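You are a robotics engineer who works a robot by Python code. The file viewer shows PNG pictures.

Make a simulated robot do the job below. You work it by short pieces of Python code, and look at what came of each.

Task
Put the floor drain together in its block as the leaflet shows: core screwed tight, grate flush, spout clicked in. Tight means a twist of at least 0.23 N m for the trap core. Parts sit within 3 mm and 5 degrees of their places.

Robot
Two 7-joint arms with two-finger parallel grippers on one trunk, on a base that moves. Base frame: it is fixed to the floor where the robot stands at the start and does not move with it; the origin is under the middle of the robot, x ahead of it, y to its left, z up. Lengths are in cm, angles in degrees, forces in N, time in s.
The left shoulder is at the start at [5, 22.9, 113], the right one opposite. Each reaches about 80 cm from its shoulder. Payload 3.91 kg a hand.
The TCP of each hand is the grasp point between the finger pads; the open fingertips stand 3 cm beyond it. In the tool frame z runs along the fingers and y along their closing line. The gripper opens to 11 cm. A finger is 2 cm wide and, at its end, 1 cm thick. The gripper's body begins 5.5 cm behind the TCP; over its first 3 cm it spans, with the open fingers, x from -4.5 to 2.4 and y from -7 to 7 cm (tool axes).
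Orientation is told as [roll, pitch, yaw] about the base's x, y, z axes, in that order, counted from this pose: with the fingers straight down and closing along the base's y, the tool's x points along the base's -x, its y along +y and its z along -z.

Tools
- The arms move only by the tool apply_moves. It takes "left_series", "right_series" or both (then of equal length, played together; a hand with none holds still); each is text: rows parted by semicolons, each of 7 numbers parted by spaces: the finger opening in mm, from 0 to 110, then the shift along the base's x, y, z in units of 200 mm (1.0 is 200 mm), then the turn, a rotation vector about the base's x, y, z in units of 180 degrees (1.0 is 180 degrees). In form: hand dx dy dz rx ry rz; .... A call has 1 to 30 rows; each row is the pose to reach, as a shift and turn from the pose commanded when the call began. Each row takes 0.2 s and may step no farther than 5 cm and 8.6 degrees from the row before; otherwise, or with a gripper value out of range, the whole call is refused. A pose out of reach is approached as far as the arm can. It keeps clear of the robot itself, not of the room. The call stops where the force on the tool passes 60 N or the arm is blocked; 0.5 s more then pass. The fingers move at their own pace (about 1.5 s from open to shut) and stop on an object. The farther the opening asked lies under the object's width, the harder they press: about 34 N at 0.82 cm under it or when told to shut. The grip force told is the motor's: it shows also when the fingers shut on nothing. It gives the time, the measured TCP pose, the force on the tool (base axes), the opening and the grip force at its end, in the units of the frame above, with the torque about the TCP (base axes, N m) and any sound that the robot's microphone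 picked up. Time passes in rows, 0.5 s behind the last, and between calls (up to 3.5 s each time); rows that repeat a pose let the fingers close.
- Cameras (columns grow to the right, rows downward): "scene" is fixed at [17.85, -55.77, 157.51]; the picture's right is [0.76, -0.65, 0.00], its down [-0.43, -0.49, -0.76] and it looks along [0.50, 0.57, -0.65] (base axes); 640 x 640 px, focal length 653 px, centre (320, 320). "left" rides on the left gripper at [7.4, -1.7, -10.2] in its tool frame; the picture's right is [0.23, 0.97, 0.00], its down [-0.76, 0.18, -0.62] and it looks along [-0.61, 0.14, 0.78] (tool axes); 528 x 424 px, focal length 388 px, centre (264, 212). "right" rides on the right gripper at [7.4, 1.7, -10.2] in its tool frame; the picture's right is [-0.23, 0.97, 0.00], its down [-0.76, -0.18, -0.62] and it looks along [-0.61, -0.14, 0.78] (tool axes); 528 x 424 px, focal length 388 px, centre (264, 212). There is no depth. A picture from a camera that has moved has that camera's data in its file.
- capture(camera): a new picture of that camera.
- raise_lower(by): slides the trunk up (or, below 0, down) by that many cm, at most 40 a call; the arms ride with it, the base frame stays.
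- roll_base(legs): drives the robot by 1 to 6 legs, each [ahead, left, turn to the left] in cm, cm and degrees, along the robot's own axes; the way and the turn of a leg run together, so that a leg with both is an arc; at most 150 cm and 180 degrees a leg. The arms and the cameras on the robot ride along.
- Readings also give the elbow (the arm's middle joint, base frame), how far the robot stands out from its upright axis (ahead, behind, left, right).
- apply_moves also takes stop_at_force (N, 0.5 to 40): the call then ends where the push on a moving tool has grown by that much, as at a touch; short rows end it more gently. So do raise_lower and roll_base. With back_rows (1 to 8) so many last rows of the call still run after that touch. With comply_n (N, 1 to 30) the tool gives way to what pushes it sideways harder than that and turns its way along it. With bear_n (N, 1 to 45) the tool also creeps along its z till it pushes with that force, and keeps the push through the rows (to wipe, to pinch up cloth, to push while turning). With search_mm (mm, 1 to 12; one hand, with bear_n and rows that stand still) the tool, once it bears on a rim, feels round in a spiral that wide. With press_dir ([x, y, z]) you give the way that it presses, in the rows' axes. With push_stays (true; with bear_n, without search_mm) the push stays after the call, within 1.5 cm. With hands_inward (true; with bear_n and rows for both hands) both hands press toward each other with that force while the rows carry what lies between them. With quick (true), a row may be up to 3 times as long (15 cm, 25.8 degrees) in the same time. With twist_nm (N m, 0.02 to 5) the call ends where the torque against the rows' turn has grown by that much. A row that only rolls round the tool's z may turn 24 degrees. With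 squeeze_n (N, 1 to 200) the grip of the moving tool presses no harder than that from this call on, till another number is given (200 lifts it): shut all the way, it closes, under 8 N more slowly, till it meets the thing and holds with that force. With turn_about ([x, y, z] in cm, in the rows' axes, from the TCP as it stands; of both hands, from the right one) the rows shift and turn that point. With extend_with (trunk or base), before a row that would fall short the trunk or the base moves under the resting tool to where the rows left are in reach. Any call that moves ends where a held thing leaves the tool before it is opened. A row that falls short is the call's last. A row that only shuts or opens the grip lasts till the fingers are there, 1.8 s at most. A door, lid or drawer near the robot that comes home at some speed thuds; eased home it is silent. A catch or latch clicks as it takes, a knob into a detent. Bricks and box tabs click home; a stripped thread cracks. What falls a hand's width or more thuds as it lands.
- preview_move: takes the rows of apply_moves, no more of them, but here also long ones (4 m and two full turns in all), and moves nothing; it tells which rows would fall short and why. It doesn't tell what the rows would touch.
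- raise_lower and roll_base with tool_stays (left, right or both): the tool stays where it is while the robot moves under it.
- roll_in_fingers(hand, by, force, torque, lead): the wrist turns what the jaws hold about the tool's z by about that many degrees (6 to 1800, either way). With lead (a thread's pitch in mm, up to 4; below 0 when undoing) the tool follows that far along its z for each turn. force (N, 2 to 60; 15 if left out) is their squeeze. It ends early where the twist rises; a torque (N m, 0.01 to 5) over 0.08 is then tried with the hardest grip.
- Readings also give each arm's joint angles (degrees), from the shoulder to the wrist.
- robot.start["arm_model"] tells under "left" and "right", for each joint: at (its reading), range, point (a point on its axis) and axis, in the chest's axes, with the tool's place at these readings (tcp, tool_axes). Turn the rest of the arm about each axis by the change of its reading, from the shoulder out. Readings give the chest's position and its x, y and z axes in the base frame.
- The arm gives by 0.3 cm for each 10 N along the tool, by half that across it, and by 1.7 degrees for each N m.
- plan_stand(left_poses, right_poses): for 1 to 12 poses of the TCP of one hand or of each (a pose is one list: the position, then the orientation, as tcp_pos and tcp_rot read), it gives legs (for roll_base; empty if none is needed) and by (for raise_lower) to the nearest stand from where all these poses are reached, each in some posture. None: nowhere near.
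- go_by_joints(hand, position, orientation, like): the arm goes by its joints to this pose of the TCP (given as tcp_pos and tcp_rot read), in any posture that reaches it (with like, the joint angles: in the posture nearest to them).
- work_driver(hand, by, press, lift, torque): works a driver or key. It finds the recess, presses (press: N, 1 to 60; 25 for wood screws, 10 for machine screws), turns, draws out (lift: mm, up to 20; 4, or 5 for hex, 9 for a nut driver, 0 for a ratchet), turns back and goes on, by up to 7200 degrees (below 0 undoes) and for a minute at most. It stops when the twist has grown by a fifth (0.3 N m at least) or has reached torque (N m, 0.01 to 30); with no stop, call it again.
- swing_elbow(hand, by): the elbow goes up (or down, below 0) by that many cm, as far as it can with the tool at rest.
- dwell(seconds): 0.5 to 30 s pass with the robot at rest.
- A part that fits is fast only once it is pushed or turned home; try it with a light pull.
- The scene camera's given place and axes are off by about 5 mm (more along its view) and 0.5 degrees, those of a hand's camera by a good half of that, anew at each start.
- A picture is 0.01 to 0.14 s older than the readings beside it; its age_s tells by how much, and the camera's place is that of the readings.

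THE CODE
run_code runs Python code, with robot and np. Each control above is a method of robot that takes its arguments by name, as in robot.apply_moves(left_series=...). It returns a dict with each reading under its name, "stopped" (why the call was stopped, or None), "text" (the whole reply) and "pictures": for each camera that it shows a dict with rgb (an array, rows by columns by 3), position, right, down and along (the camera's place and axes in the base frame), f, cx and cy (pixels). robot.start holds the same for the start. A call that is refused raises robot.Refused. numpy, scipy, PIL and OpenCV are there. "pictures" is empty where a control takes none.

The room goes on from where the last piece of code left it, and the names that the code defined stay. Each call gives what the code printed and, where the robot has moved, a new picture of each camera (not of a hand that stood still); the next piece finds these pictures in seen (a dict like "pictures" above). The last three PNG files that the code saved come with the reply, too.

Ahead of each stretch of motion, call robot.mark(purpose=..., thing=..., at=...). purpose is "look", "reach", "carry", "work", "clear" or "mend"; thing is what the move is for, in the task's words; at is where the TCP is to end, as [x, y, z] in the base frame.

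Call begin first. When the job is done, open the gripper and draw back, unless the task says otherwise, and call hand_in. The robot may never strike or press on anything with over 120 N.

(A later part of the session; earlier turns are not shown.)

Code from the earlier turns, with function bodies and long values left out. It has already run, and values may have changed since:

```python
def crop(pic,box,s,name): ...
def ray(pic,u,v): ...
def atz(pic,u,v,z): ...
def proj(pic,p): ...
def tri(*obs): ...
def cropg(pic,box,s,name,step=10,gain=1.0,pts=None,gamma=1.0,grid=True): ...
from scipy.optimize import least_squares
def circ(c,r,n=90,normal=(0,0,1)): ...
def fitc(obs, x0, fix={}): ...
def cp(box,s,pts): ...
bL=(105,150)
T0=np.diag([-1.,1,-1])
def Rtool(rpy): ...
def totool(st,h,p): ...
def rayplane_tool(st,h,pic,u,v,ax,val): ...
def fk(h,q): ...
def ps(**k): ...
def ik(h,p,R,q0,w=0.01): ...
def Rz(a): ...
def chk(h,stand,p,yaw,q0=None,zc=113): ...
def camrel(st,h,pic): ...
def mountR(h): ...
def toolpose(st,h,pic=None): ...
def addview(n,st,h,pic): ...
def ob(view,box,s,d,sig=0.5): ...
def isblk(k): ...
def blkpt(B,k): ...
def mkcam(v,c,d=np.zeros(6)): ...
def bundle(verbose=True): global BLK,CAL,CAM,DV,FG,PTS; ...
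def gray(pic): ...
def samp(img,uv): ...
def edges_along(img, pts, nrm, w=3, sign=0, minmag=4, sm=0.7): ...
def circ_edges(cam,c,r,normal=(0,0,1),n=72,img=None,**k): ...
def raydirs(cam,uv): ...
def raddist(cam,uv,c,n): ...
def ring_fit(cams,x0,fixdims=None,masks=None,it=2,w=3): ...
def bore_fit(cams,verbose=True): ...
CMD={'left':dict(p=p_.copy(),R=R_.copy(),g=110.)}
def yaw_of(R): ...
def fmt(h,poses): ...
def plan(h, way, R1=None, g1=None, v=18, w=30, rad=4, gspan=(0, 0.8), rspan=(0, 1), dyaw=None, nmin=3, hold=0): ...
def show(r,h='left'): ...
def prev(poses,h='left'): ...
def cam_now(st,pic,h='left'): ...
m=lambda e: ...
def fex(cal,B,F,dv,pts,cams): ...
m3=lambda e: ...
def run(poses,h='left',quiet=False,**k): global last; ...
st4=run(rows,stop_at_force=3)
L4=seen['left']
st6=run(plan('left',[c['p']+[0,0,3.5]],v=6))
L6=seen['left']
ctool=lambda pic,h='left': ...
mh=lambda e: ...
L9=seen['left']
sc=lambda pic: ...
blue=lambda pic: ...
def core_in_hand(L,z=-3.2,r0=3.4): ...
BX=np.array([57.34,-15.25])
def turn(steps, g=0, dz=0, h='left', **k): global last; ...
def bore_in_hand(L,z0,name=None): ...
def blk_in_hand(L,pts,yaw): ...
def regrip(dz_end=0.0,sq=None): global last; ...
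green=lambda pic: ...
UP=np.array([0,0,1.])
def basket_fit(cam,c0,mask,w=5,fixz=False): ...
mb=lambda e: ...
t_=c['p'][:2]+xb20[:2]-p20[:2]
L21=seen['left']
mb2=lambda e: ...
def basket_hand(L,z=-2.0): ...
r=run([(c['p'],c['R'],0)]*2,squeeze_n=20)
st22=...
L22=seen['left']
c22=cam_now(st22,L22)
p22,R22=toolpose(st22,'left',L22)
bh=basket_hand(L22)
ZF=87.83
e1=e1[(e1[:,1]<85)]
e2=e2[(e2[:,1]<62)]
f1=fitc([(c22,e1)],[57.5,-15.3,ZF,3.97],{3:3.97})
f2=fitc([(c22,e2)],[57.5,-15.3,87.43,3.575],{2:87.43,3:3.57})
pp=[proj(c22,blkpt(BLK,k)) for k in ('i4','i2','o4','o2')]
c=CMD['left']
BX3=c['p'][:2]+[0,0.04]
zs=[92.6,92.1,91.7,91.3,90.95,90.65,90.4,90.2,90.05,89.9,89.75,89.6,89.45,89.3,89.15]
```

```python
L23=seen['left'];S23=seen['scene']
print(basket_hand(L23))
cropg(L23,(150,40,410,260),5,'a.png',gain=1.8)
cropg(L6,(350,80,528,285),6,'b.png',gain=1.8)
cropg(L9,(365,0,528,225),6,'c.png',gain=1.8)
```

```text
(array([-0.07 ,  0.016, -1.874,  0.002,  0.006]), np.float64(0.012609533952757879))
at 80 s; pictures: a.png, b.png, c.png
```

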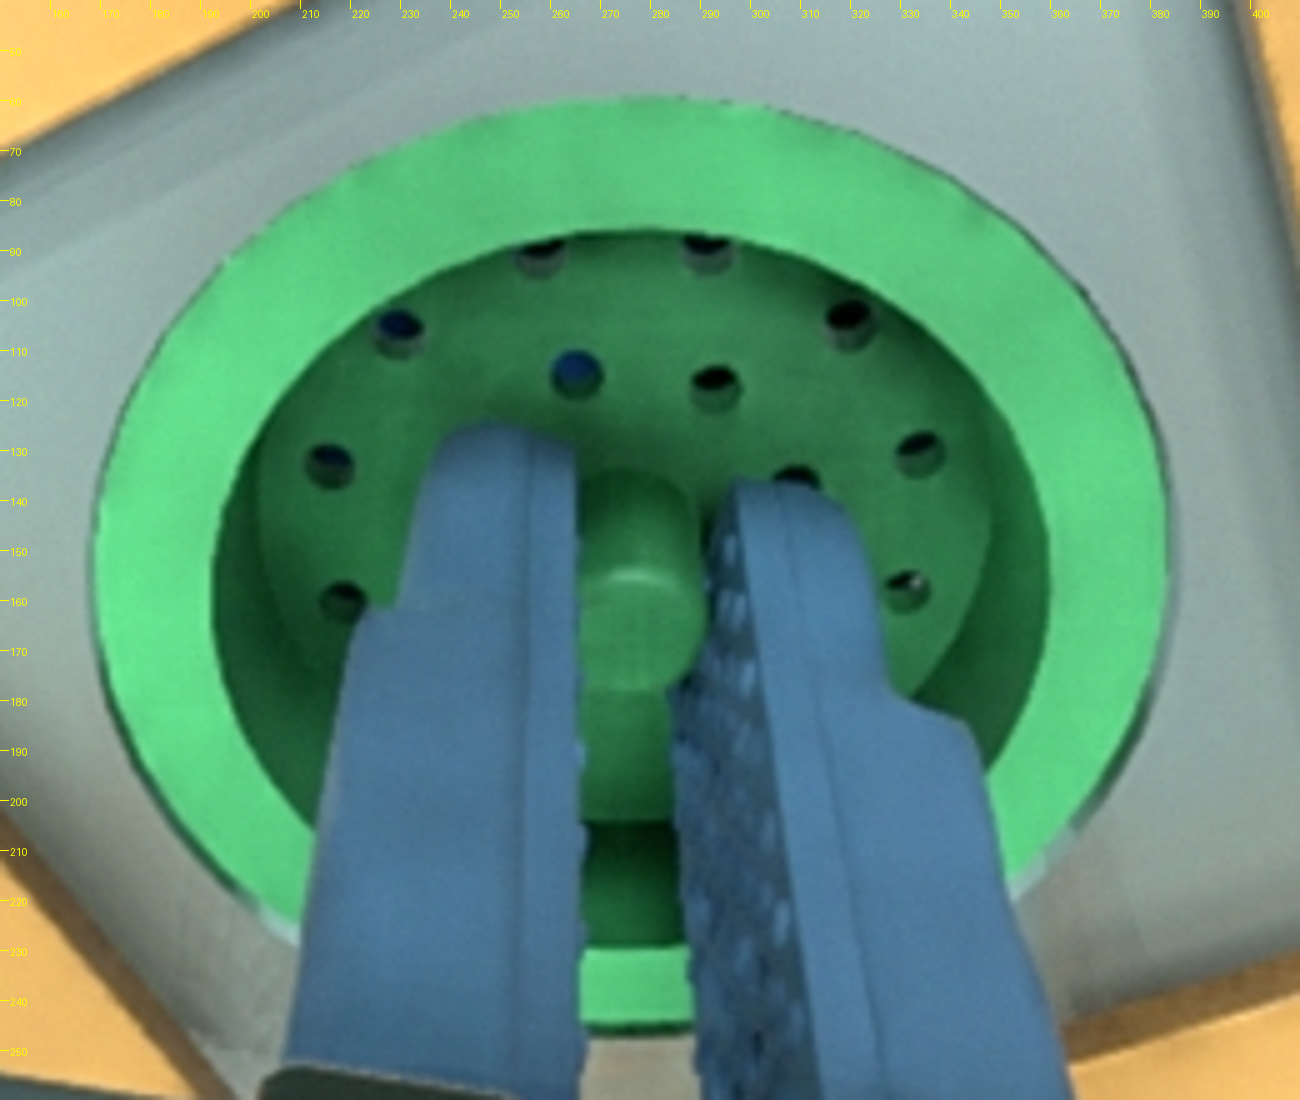

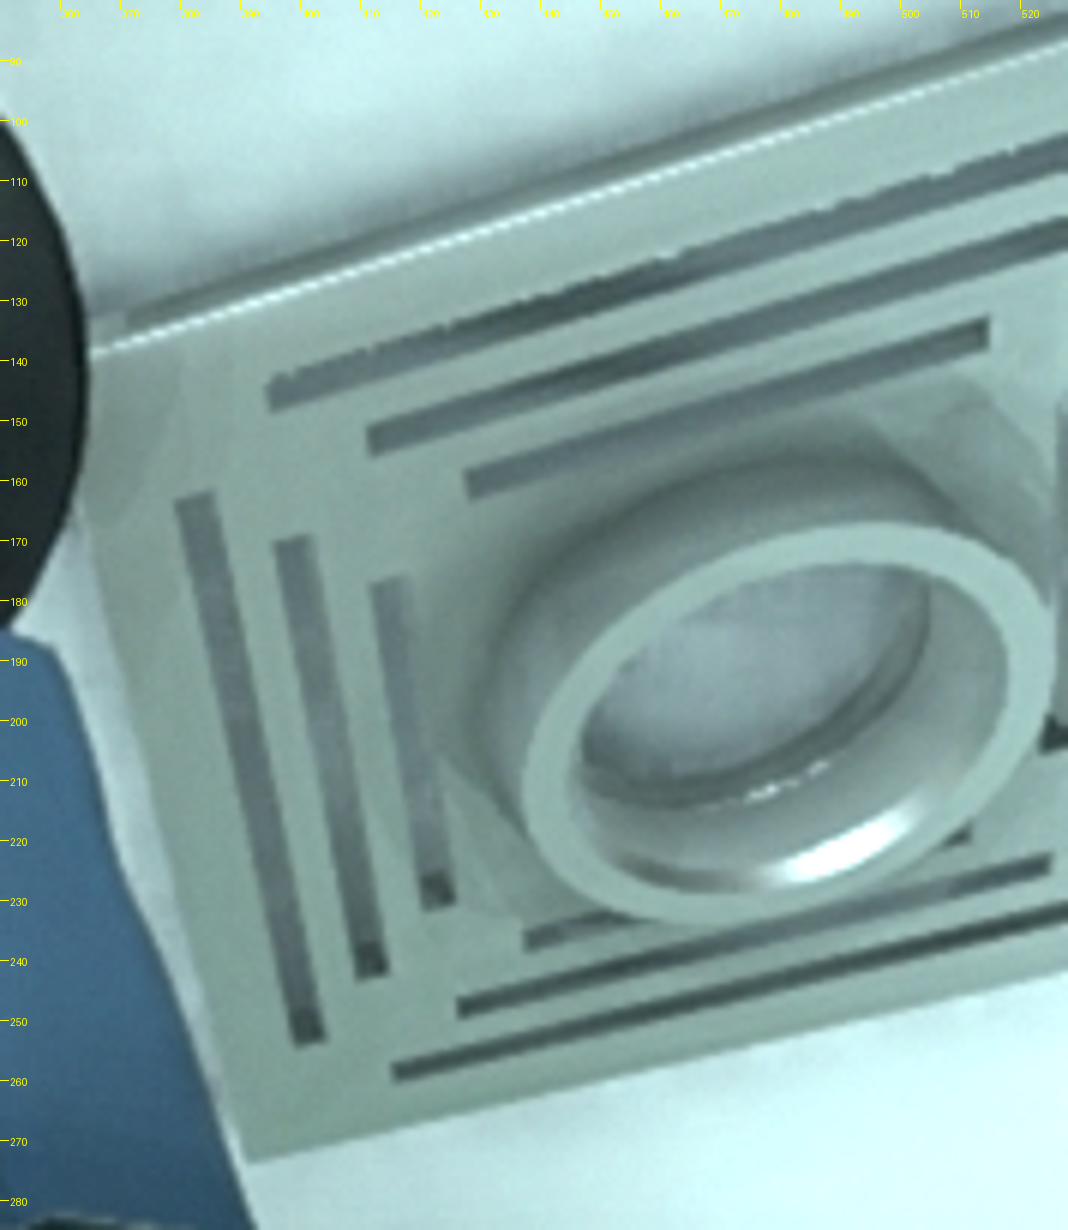

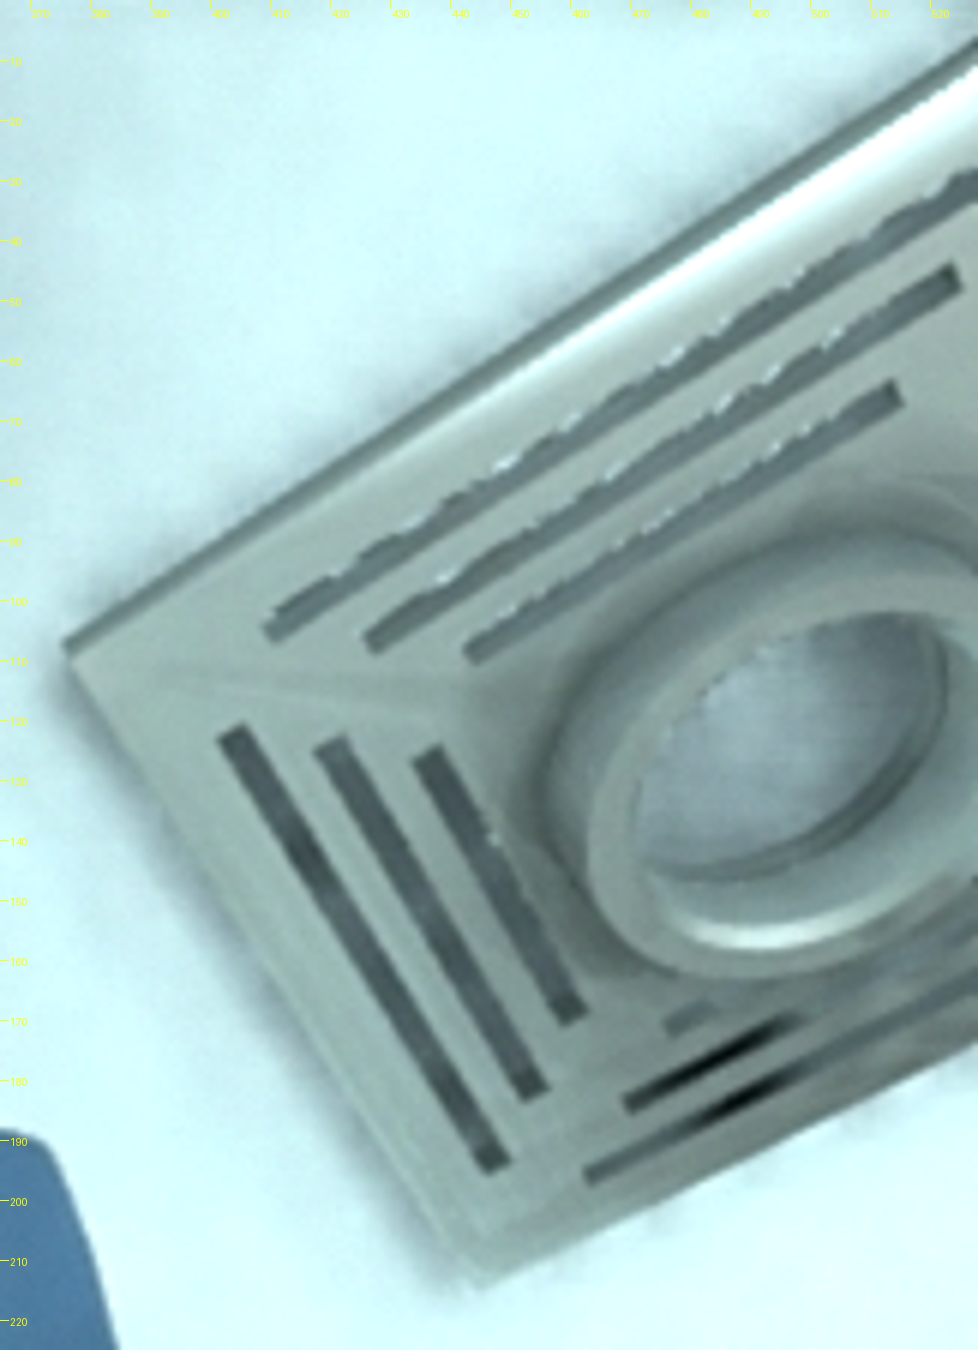

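```python
c6=cam_now(st6,L6);c9=CAM['L9']
g1,g2,g4=PTS['g1'],PTS['g2'],PTS['g4'];g3=atz(c9,365+483/6,1290/6,80.7)
print(g3,[np.linalg.norm(a-b).round(2) for a,b in ((g1,g2),(g2,g3),(g3,g4),(g4,g1))],(g1+g2+g3+g4)/4,[np.degrees(np.arctan2(*(b-a)[1::-1])).round(1) for a,b in ((g1,g2),(g2,g3),(g3,g4),(g4,g1))])
GC=(g1+g2+g3+g4)/4
o=[(c6,cp((350,80),6,[(521,795),(600,635),(860,521),(1000,560),(1053,680),(980,820),(720,924),(580,895)])),(c9,cp((365,0),6,[(588,870),(660,690),(880,572),(740,980),(630,945),(900,935)]))]
i_=[(c6,cp((350,80),6,[(568,790),(640,645),(850,561),(1008,680),(940,805),(730,892)])),(c9,cp((365,0),6,[(633,850),(700,695),(880,612),(750,950)]))]
print('collar outer',fitc(o,[66.5,18.7,81.7,2]),'inner',fitc(i_,[66.5,18.7,81.7,1.6]))
print('foot',fitc([(c6,cp((350,80),6,[(487,715),(560,565),(700,475),(830,457)]))],[*GC,2],{2:80.7,0:GC[0],1:GC[1]}))
```

```text
[65.3   25.691 80.7  ] [np.float64(9.96), np.float64(10.05), np.float64(9.98), np.float64(9.99)] [66.496 18.731 80.704] [np.float64(54.2), np.float64(144.6), np.float64(-125.4), np.float64(-35.3)]
collar outer (array([66.51, 18.74, 81.83,  2.12]), np.float64(0.028)) inner (array([66.49, 18.73, 81.82,  1.75]), np.float64(0.017))
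foot (array([66.5 , 18.73, 80.7 ,  2.02]), np.float64(0.018))
at 80 s; pictures: none, as the robot has not moved
```

```python
c=CMD['left']
robot.mark(purpose='clear',thing='basket',at=[57.5,-15.3,89.7])
run([(c['p'],c['R'],22)],quiet=True);print(last['left_gripper_width'])
GX=np.array([66.42,18.85])
go=plan('left',[[*BX3,96],[*GX,95.5],[*GX,90.5]],Rtool([0,0,54.2]),58,v=20,w=38,rad=4,gspan=(0.3,0.8),rspan=(0.2,0.95))
robot.mark(purpose='reach',thing='grate',at=[66.5,18.7,83.9])
st24=run(go)
```

```text
2.21
t 83.6 stopped: None {'tcp_pos': [66.42, 18.83, 90.58], 'tcp_rot': [-0.1, -0.3, 54.3], 'wrist_force': [0.5, 0.0, 0.6], 'ft_torque': [-0.04, 0.02, -0.02], 'gripper_width': 5.82, 'finger_force': 0.1, 'joint angles': [85.3, 73.4, -91.4, 96.2, -92.2, 84.3, -73.0]}
  > left joints allow a turn about the tool's z of: [100.0, -240.0]
  cmd [66.42 18.85 90.5 ] [ 0.   0.  54.2]
at 84 s; pictures: scene, left
```

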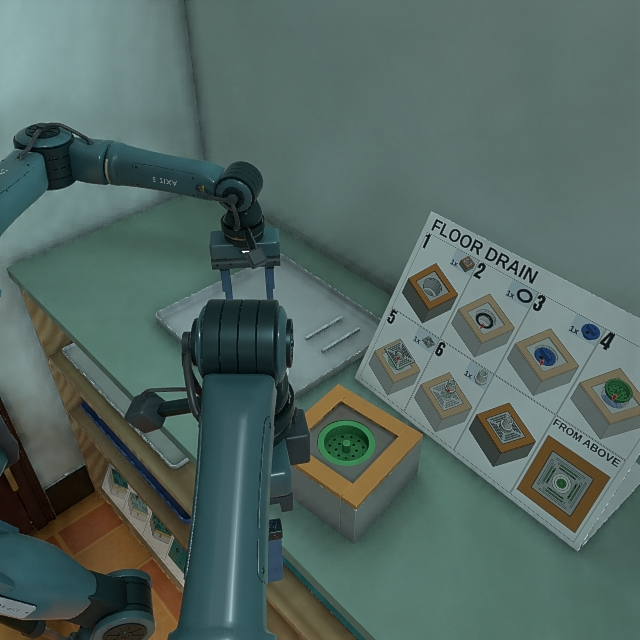

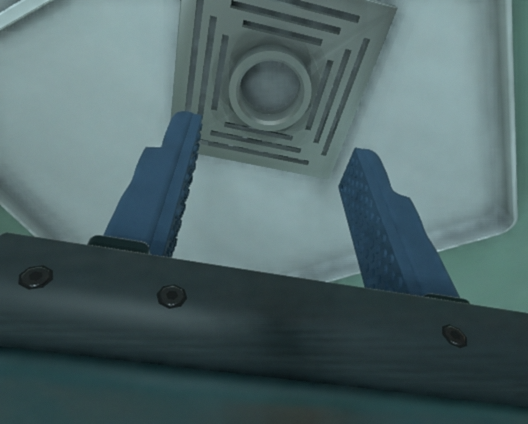

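```python
L24=seen['left'];c24=cam_now(st24,L24);p24,R24=toolpose(st24,'left',L24)
e,_=circ_edges(c24,[66.5,18.73,81.82],2.12,n=90,sign=-1,w=4,minmag=3)
f=fitc([(c24,e)],[66.5,18.73,81.82,2.12],{2:81.82});print(f,p24)
xg=f[0]
cropg(L24,(160,0,410,190),5,'a.png',gain=1.9,pts=np.r_[e,[proj(c24,g) for g in (g1,g2,g3,g4)]])
```

```text
(array([66.5 , 18.68, 81.82,  2.1 ]), np.float64(0.014)) [66.445 18.831 90.631]
at 84 s; pictures: a.png
```

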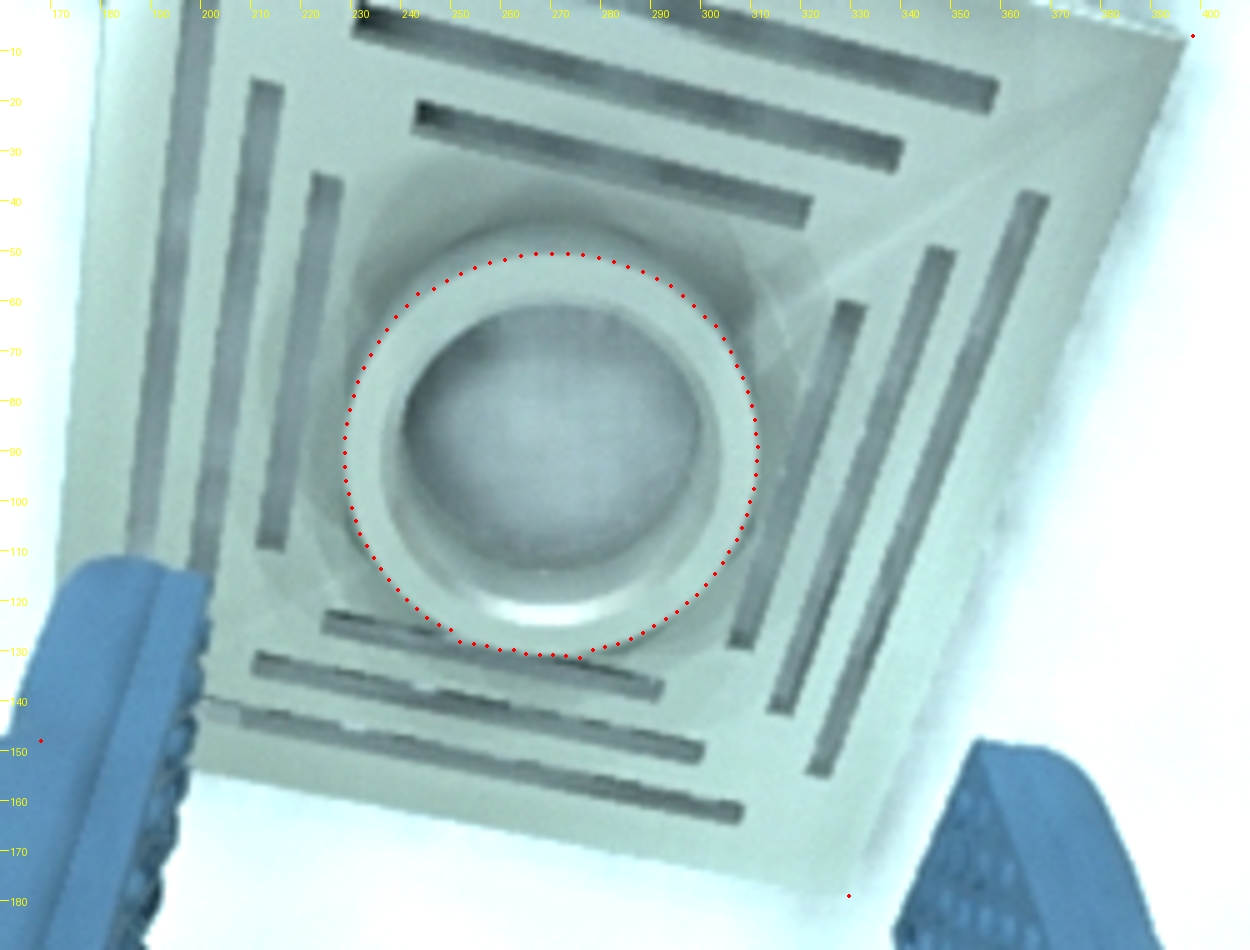

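```python
c=CMD['left'];t_=c['p'][:2]+xg[:2]-p24[:2]
rows=plan('left',[[*t_,88.5],[*t_,83.85]],None,52,v=3.3,rad=1)
st25=run(rows,stop_at_force=4)
```

```text
t 87.1 stopped: None {'tcp_pos': [66.58, 18.6, 83.95], 'tcp_rot': [0.0, -0.3, 54.3], 'wrist_force': [0.0, 1.1, -0.8], 'ft_torque': [-0.01, 0.01, 0.02], 'gripper_width': 5.26, 'finger_force': 0.0, 'joint angles': [77.8, 70.8, -93.8, 92.7, -95.1, 75.0, -73.1]}
  > left joints allow a turn about the tool's z of: [100.0, -240.0]
  cmd [66.48 18.7  83.85] [ 0.   0.  54.2]
at 87 s; pictures: scene, left
```

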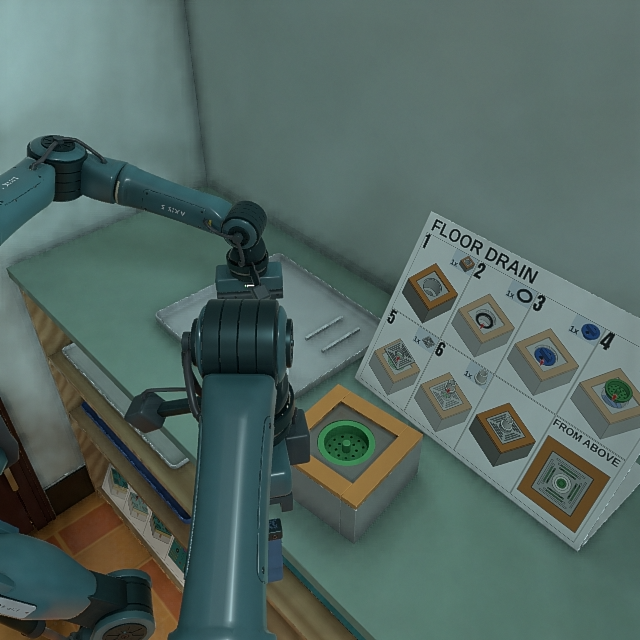

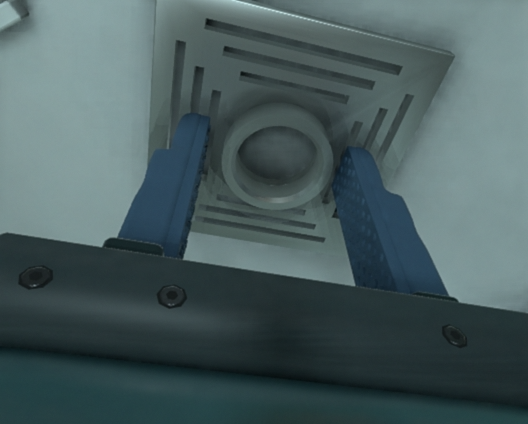

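```python
L25=seen['left'];c=CMD['left']
r=run([(c['p'],c['R'],0)]*2,squeeze_n=30)
if 3.7<r['left_gripper_width']<4.5:
    robot.mark(purpose='carry',thing='grate',at=[57.5,-15.3,91.5])
    BX4=np.array([57.35,-15.22])
    rows=plan('left',[[*t_,96],[*BX4,96.5],[*BX4,93.6]],Rtool([0,0,8.3]),0,v=17,rad=4.5,rspan=(0.25,0.95))
    st26=run(rows)
```

```text
t 88.0 stopped: None {'tcp_pos': [66.58, 18.61, 83.95], 'tcp_rot': [0.0, -0.3, 54.3], 'wrist_force': [0.6, -0.5, -0.7], 'ft_torque': [0.02, 0.05, 0.0], 'gripper_width': 4.18, 'finger_force': 30.3, 'joint angles': [77.8, 70.8, -93.8, 92.7, -95.1, 75.0, -73.1]}
  > left joints allow a turn about the tool's z of: [100.0, -240.0]
  cmd [66.48 18.7  83.85] [ 0.   0.  54.2]
t 92.1 stopped: None {'tcp_pos': [57.51, -15.28, 93.71], 'tcp_rot': [0.0, 0.1, 8.4], 'wrist_force': [-0.8, 0.5, -2.2], 'ft_torque': [-0.02, 0.03, 0.02], 'gripper_width': 4.18, 'finger_force': 30.6, 'joint angles': [88.5, 20.7, -89.5, 76.5, -91.3, 89.6, -85.8]}
  > left joints allow a turn about the tool's z of: [80.0, -250.0]
  cmd [ 57.35 -15.22  93.6 ] [0.  0.  8.3]
at 92 s; pictures: scene, left
```

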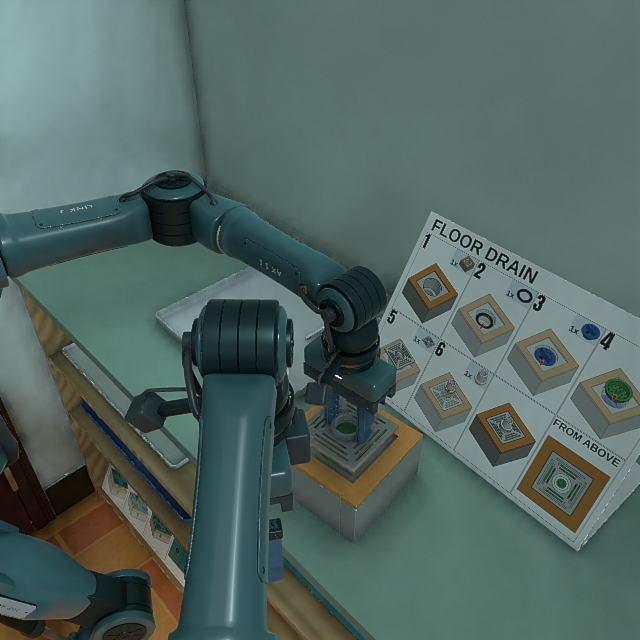

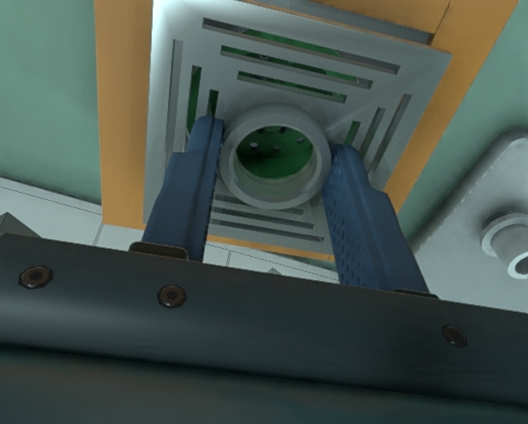

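```python
L26=seen['left'];S26=seen['scene'];c26=cam_now(st26,L26);p26,R26=toolpose(st26,'left',L26)
orange=lambda pic: pic['rgb'][...,0].astype(float)-pic['rgb'][...,2]
def side_pts(cam,c,yaw,hs,side,img,sign,rng=(-.95,.95),n=40,w=5,minmag=6):
    R=Rz(yaw+90*side);t=np.linspace(*rng,n)
    P3=np.array(c)+np.c_[np.full(n,hs),t*hs,np.zeros(n)]@R.T
    uv=proj(cam,P3);o=proj(cam,P3+R[:,0]*0.1)-uv;tg=uv[-1]-uv[0];nr=np.array([tg[1],-tg[0]]);nr/=np.linalg.norm(nr)
    if (o@nr).mean()<0: nr=-nr
    ok=(uv[:,0]>4)&(uv[:,0]<524)&(uv[:,1]>3)&(uv[:,1]<228+uv[:,0]*0.145)
    e,_=edges_along(img,uv[ok],np.tile(nr,(ok.sum(),1)),w=w,sign=sign,minmag=minmag)
    return e.reshape(-1,2)
def sq_res(cam,E,c,yaw,n=UP):
    out=[]
    for side,hs,dz,e in E:
        if len(e)==0: continue
        d=raydirs(cam,e);o=cam['position'];cc=np.array(c)+n*dz;t=((cc-o)@n)/(d@n);q=o+d*t[:,None]-cc
        out+=list(q@Rz(yaw+90*side)[:,0]-hs)
    return np.array(out)
def block_edges(cam,use,w=5):
    c=[BLK[0],BLK[1],BLK[3]];E=[]
    for side,kind,rng in use:
        hs=BLK[4] if kind=='o' else BLK[5]
        E.append((side,hs,0,side_pts(cam,c,BLK[2],hs,side,orange(cam),-1 if kind=='o' else 1,rng,w=w,minmag=10)))
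    return E
EB=block_edges(c26,[(0,'o',(-.95,-.72)),(0,'o',(-.25,.55)),(1,'o',(-.3,.95)),(3,'o',(-.95,.95)),(2,'i',(-.95,.0))])
s=least_squares(lambda p:sq_res(c26,EB,p[:3],p[3]),[*BLK[:2],BLK[3],BLK[2]],loss='soft_l1',f_scale=0.02);xB=s.x;print('block',xB,np.median(np.abs(s.fun)))
# grate by its edges against the orange frame
gc=np.array([p26[0],p26[1],p26[2]-3.25])
EG=[(0,4.99,0,side_pts(c26,gc,8.5,4.99,0,orange(c26),1,(-.55,.6),w=6)),(1,4.99,0,side_pts(c26,gc,8.5,4.99,1,orange(c26),1,(-.1,.95),w=6)),(3,4.99,0,side_pts(c26,gc,8.5,4.99,3,orange(c26),1,(-.95,.6),w=6))]
e,_=circ_edges(c26,gc+[0,0,1.12],2.11,n=90,sign=-1,w=4,minmag=3)
print('collar',fitc([(c26,e)],[*gc[:2],gc[2]+1.12,2.11],{3:2.105}),'tool',p26)
allp=np.concatenate([x[3] for x in EB+EG]+[e])
cropg(L26,(80,0,300,270),5,'a.png',gain=1.8,pts=allp,step=20)
cropg(L26,(290,0,528,270),5,'b.png',gain=1.8,pts=allp,step=20)
cropg(S26,(290,380,430,520),8,'c.png',gain=1.6)
```

```text
block [ 57.5   -15.325  88.289   8.462] 0.006691898868822044
collar (array([ 57.53, -15.31,  91.53,   2.1 ]), np.float64(0.022)) tool [ 57.53  -15.321  93.69 ]
at 92 s; pictures: a.png, b.png, c.png
```

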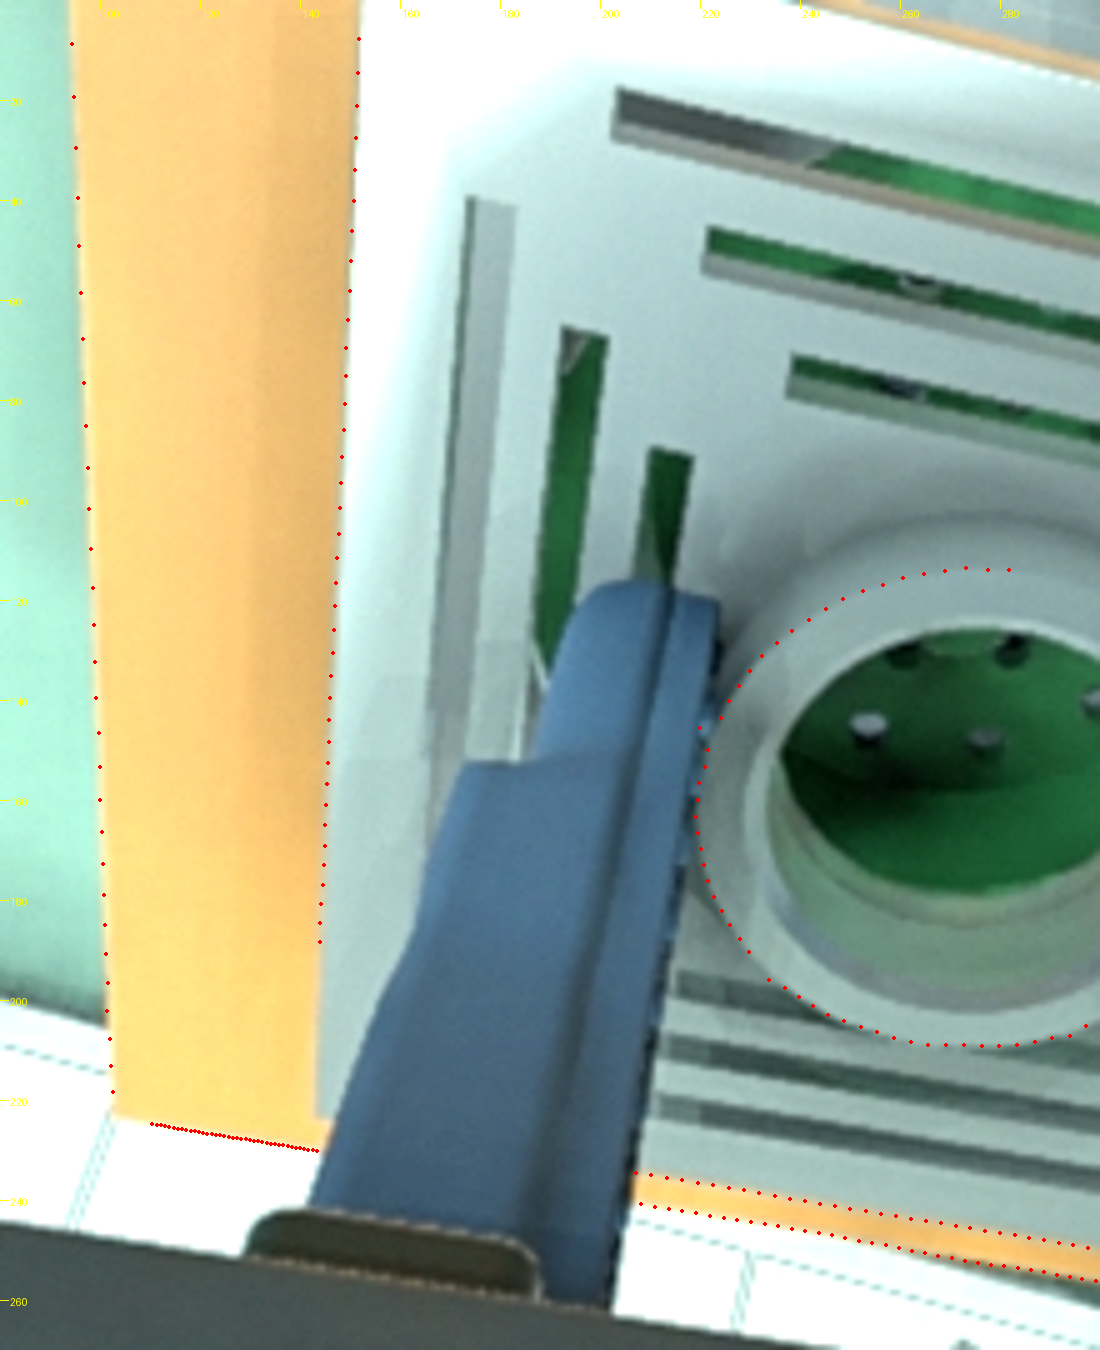

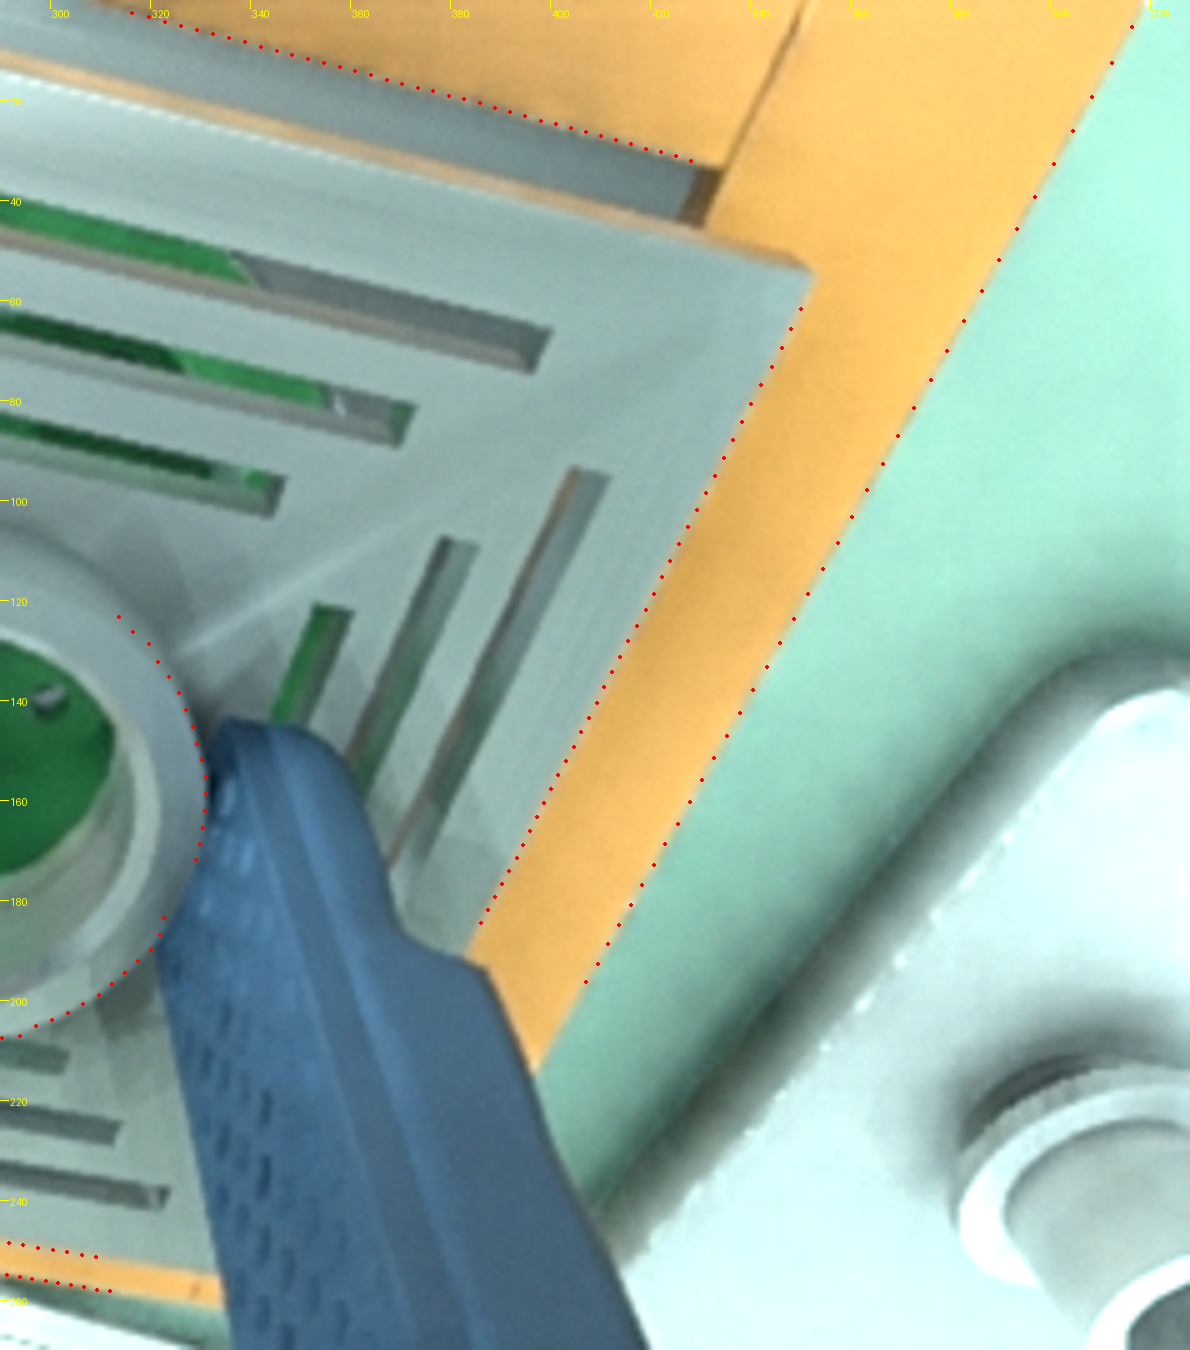

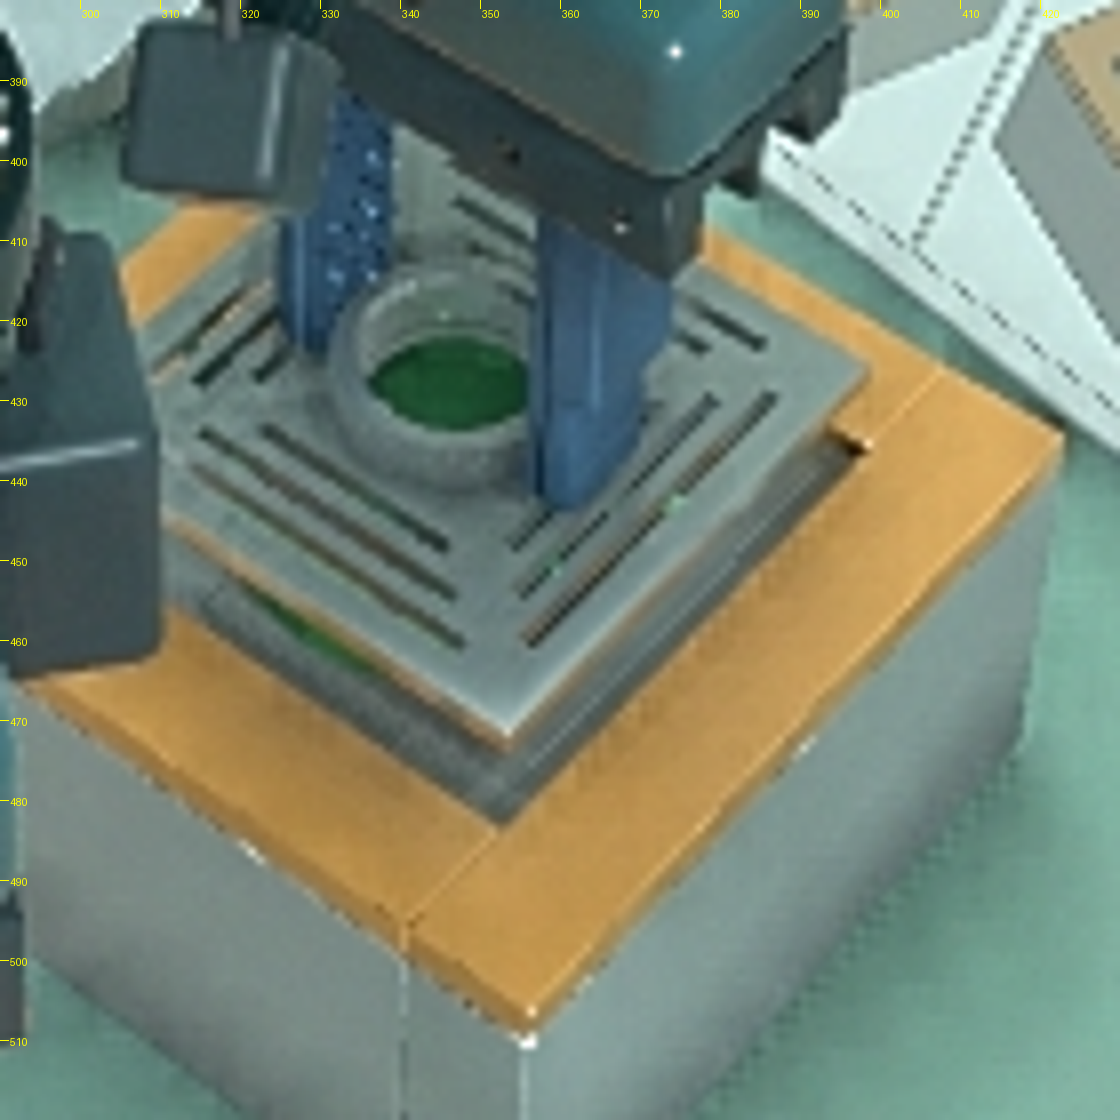

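```python
# near top edge of the grate: orange side face outside, grey top inside
EG2=EG+[(2,4.99,0,side_pts(c26,gc,8.5,4.99,2,orange(c26),1,(-.8,.2),w=4,minmag=5))]
print([len(x[3]) for x in EG2])
def f(p):
    n=np.r_[p[4:6],1];n=n/np.linalg.norm(n);return sq_res(c26,EG2,p[:3],p[3],n)
s=least_squares(f,[*gc,8.5,0,0],loss='soft_l1',f_scale=0.02);print('grate',s.x,np.median(np.abs(s.fun)))
s2=least_squares(lambda p:sq_res(c26,EG2,p[:3],p[3]),[*gc,8.5],loss='soft_l1',f_scale=0.02);print('level',s2.x,np.median(np.abs(s2.fun)))
xG=s2.x;print('offset',xB[:2]-xG[:2],xB[3]-xG[3])
```

```text
[35, 40, 37, 40]
grate [ 57.544 -15.309  90.509   8.437   0.006   0.002] 0.002025698757790906
level [ 57.541 -15.308  90.489   8.308] 0.008837963656443293
offset [-0.042 -0.017] 0.15402290312058575
at 92 s; pictures: none, as the robot has not moved
```

```python
c=CMD['left'];BX5=c['p'][:2]+[-0.04,-0.015];Rg=Rtool([0,0,8.38])
zs=[93.2,92.75,92.4,92.1,91.9,91.72,91.57,91.42,91.27,91.12,90.97,90.82]
st27=run([(np.array([*BX5,z]),Rg,0) for z in zs],stop_at_force=5)
```

```text
t 94.8 stopped: stopped in row 11 (left hand): the force on the tool changed by as much as was asked; the commanded pose now lies on the row's line, as far along as the tool got {'tcp_pos': [57.41, -15.33, 91.52], 'tcp_rot': [0.0, 0.1, 8.5], 'wrist_force': [0.1, -0.9, -3.5], 'ft_torque': [0.05, -0.01, -0.02], 'gripper_width': 4.18, 'finger_force': 30.6, 'joint angles': [86.5, 20.5, -90.5, 76.2, -92.7, 87.5, -85.9]}
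  > left joints allow a turn about the tool's z of: [80.0, -260.0]
  > stopped in row 11 (left hand): the force on the tool changed by as much as was asked; the commanded pose now lies on the row's line, as far along as the tool got
  cmd [ 57.31 -15.24  91.52] [0.   0.   8.38]
at 95 s; pictures: scene, left
```

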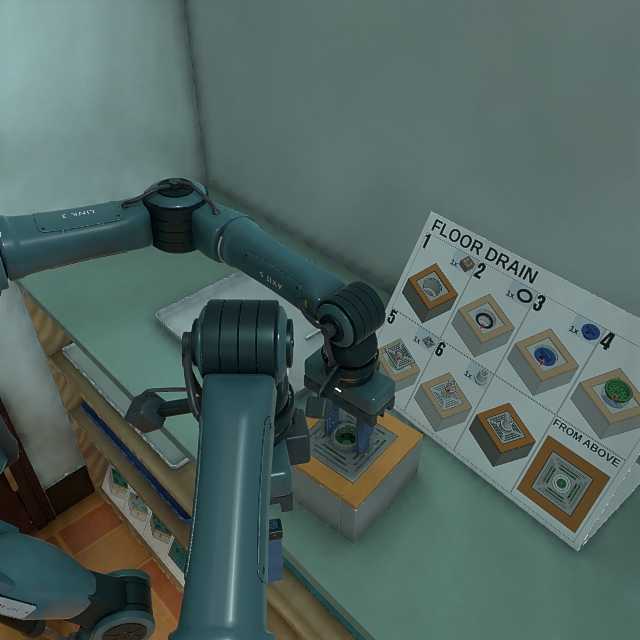

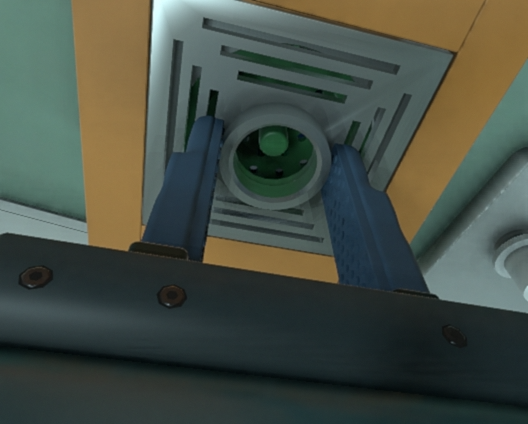

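```python
L27=seen['left'];S27=seen['scene'];c27=cam_now(st27,L27);p27,R27=toolpose(st27,'left',L27)
EB=block_edges(c27,[(0,'o',(-.95,-.75)),(0,'o',(-.2,.45)),(1,'o',(-.1,.9)),(3,'o',(-.8,.95)),(2,'i',(-.9,.3)),(1,'i',(-.1,.9))])
s=least_squares(lambda p:sq_res(c27,EB,p[:3],p[3]),[*BLK[:2],BLK[3],BLK[2]],loss='soft_l1',f_scale=0.02);print('block',s.x,np.median(np.abs(s.fun)),'grate top',p27[2]-3.19)
cropg(L27,(120,0,480,280),3.5,'a.png',gain=1.8,step=20)
# spout
c4=cam_now(st4,L4);c7=CAM['L7']
top=[(CAM['L0'],cp(bL,6,[(208,255),(356,270),(275,203),(290,324)])),(CAM['L1'],cp((325,40),6,[(203,480),(374,460),(300,393),(275,549)])),(c7,cp((400,200),8,[(425,805),(500,730),(630,696),(730,725),(755,775),(705,848)]))]
print('top',fitc(top,[62.4,6.7,84.7,1.6]))
SP=fitc(top,[62.4,6.7,84.7,1.6])[0]
fx={0:SP[0],1:SP[1]}
print('flange top',fitc([(c7,cp((400,200),8,[(260,620),(300,535),(400,465),(520,440),(620,455),(290,690),(350,713)]))],[0,0,82,2.1],fx))
print('tube foot',fitc([(c7,cp((400,200),8,[(322,610),(360,545),(440,500),(530,486),(600,510)]))],[0,0,82,1.6],fx))
print('flange bottom',fitc([(c7,cp((400,200),8,[(275,510),(340,455),(440,415),(520,400)]))],[0,0,81.5,2.1],{**fx,3:2.1}))
print('foot',fitc([(c7,cp((400,200),8,[(280,470),(340,410),(420,380),(500,375)]))],[0,0,80.4,1.6],{**fx,2:80.35}))
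cropg(L4,(295,0,510,90),6,'b.png',gain=1.4)
cropg(L26,(465,195,528,295),10,'c.png',gain=1.6)
```

```text
block [ 57.51  -15.265  88.294   8.66 ] 0.006006352789055036 grate top 88.33643572302215
top (array([62.41,  6.7 , 84.71,  1.55]), np.float64(0.029))
flange top (array([62.41,  6.7 , 81.91,  2.13]), np.float64(0.026))
tube foot (array([62.41,  6.7 , 81.93,  1.49]), np.float64(0.007))
flange bottom (array([62.41,  6.7 , 81.38,  2.1 ]), np.float64(0.035))
foot (array([62.41,  6.7 , 80.35,  1.51]), np.float64(0.041))
at 95 s; pictures: a.png, b.png, c.png
```

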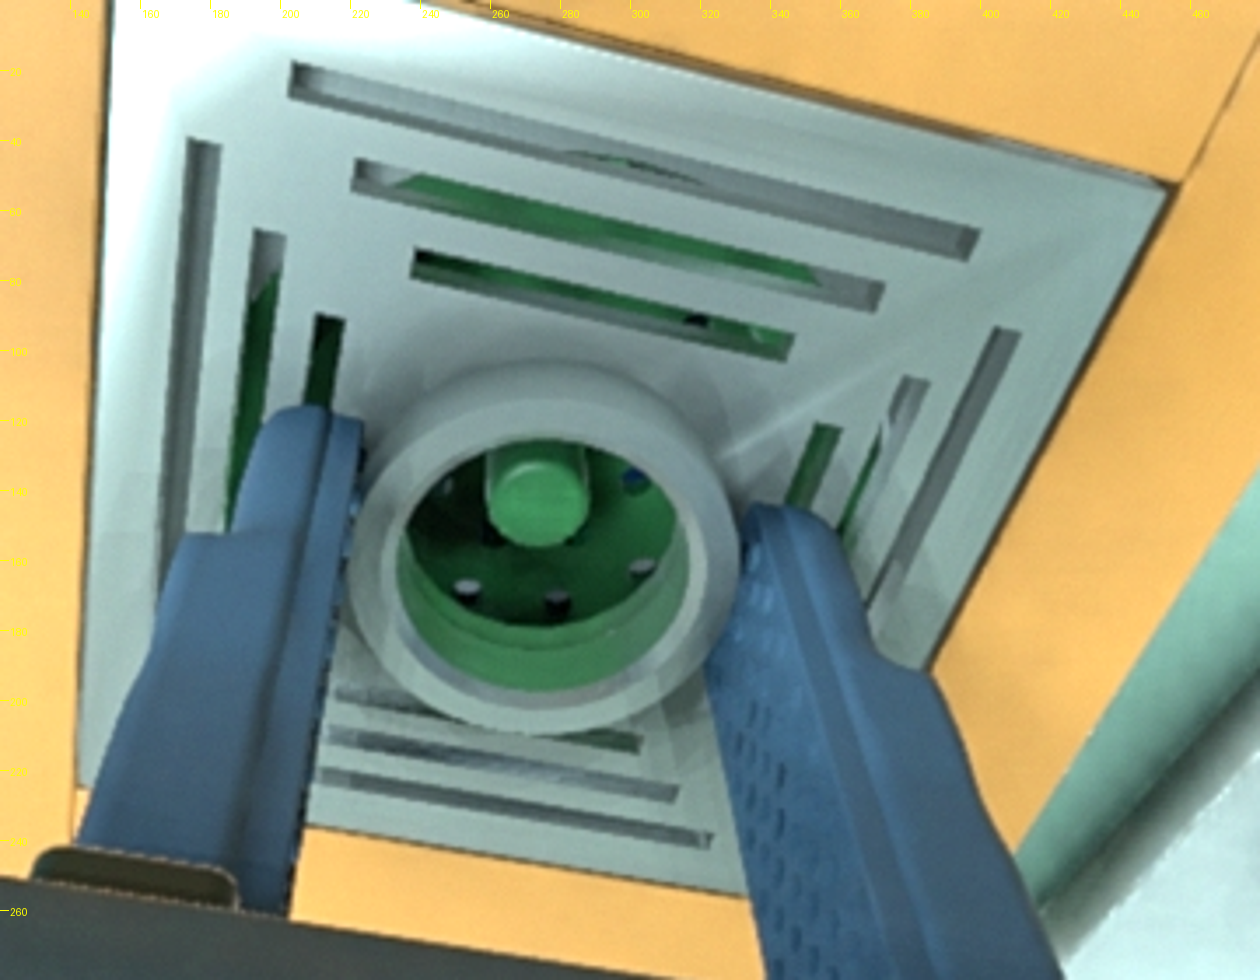

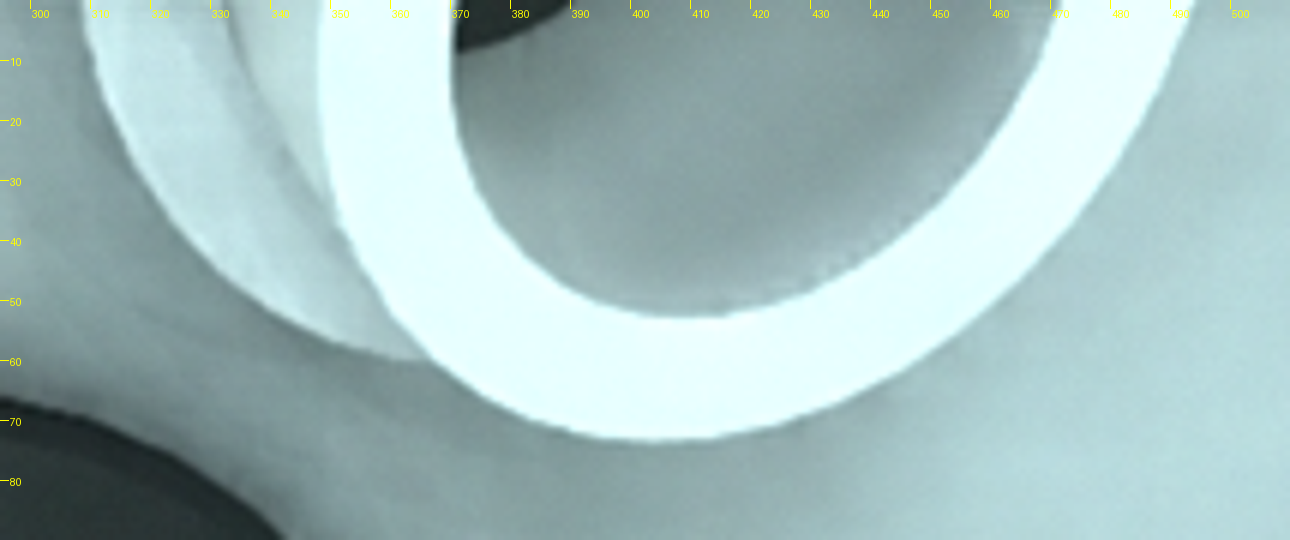

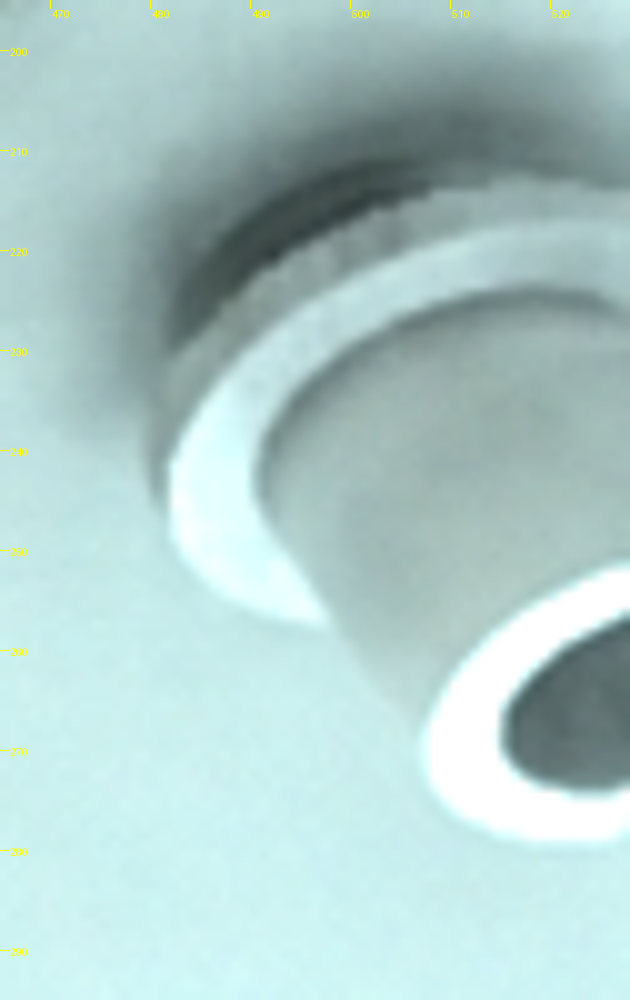

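```python
c=CMD['left']
robot.mark(purpose='clear',thing='grate',at=[57.5,-15.3,91.5])
run([(c['p'],c['R'],52)],quiet=True);print(last['left_gripper_width'])
SX=np.array([62.33,6.78])
go=plan('left',[[*BX5,96],[*SX,95.5],[*SX,90.5]],None,44,v=17,rad=3.5,gspan=(0.35,0.8))
robot.mark(purpose='reach',thing='spout',at=[62.4,6.7,85.1])
st28=run(go)
```

```text
5.19
t 98.4 stopped: None {'tcp_pos': [62.31, 6.75, 90.45], 'tcp_rot': [0.0, -0.1, 8.4], 'wrist_force': [0.2, -0.7, 0.3], 'ft_torque': [0.01, 0.02, -0.03], 'gripper_width': 4.41, 'finger_force': 0.1, 'joint angles': [83.2, 58.4, -88.9, 100.1, -94.4, 86.0, -99.9]}
  > left joints allow a turn about the tool's z of: [70.0, -270.0]
  cmd [62.33  6.78 90.5 ] [0.   0.   8.38]
at 98 s; pictures: scene, left
```

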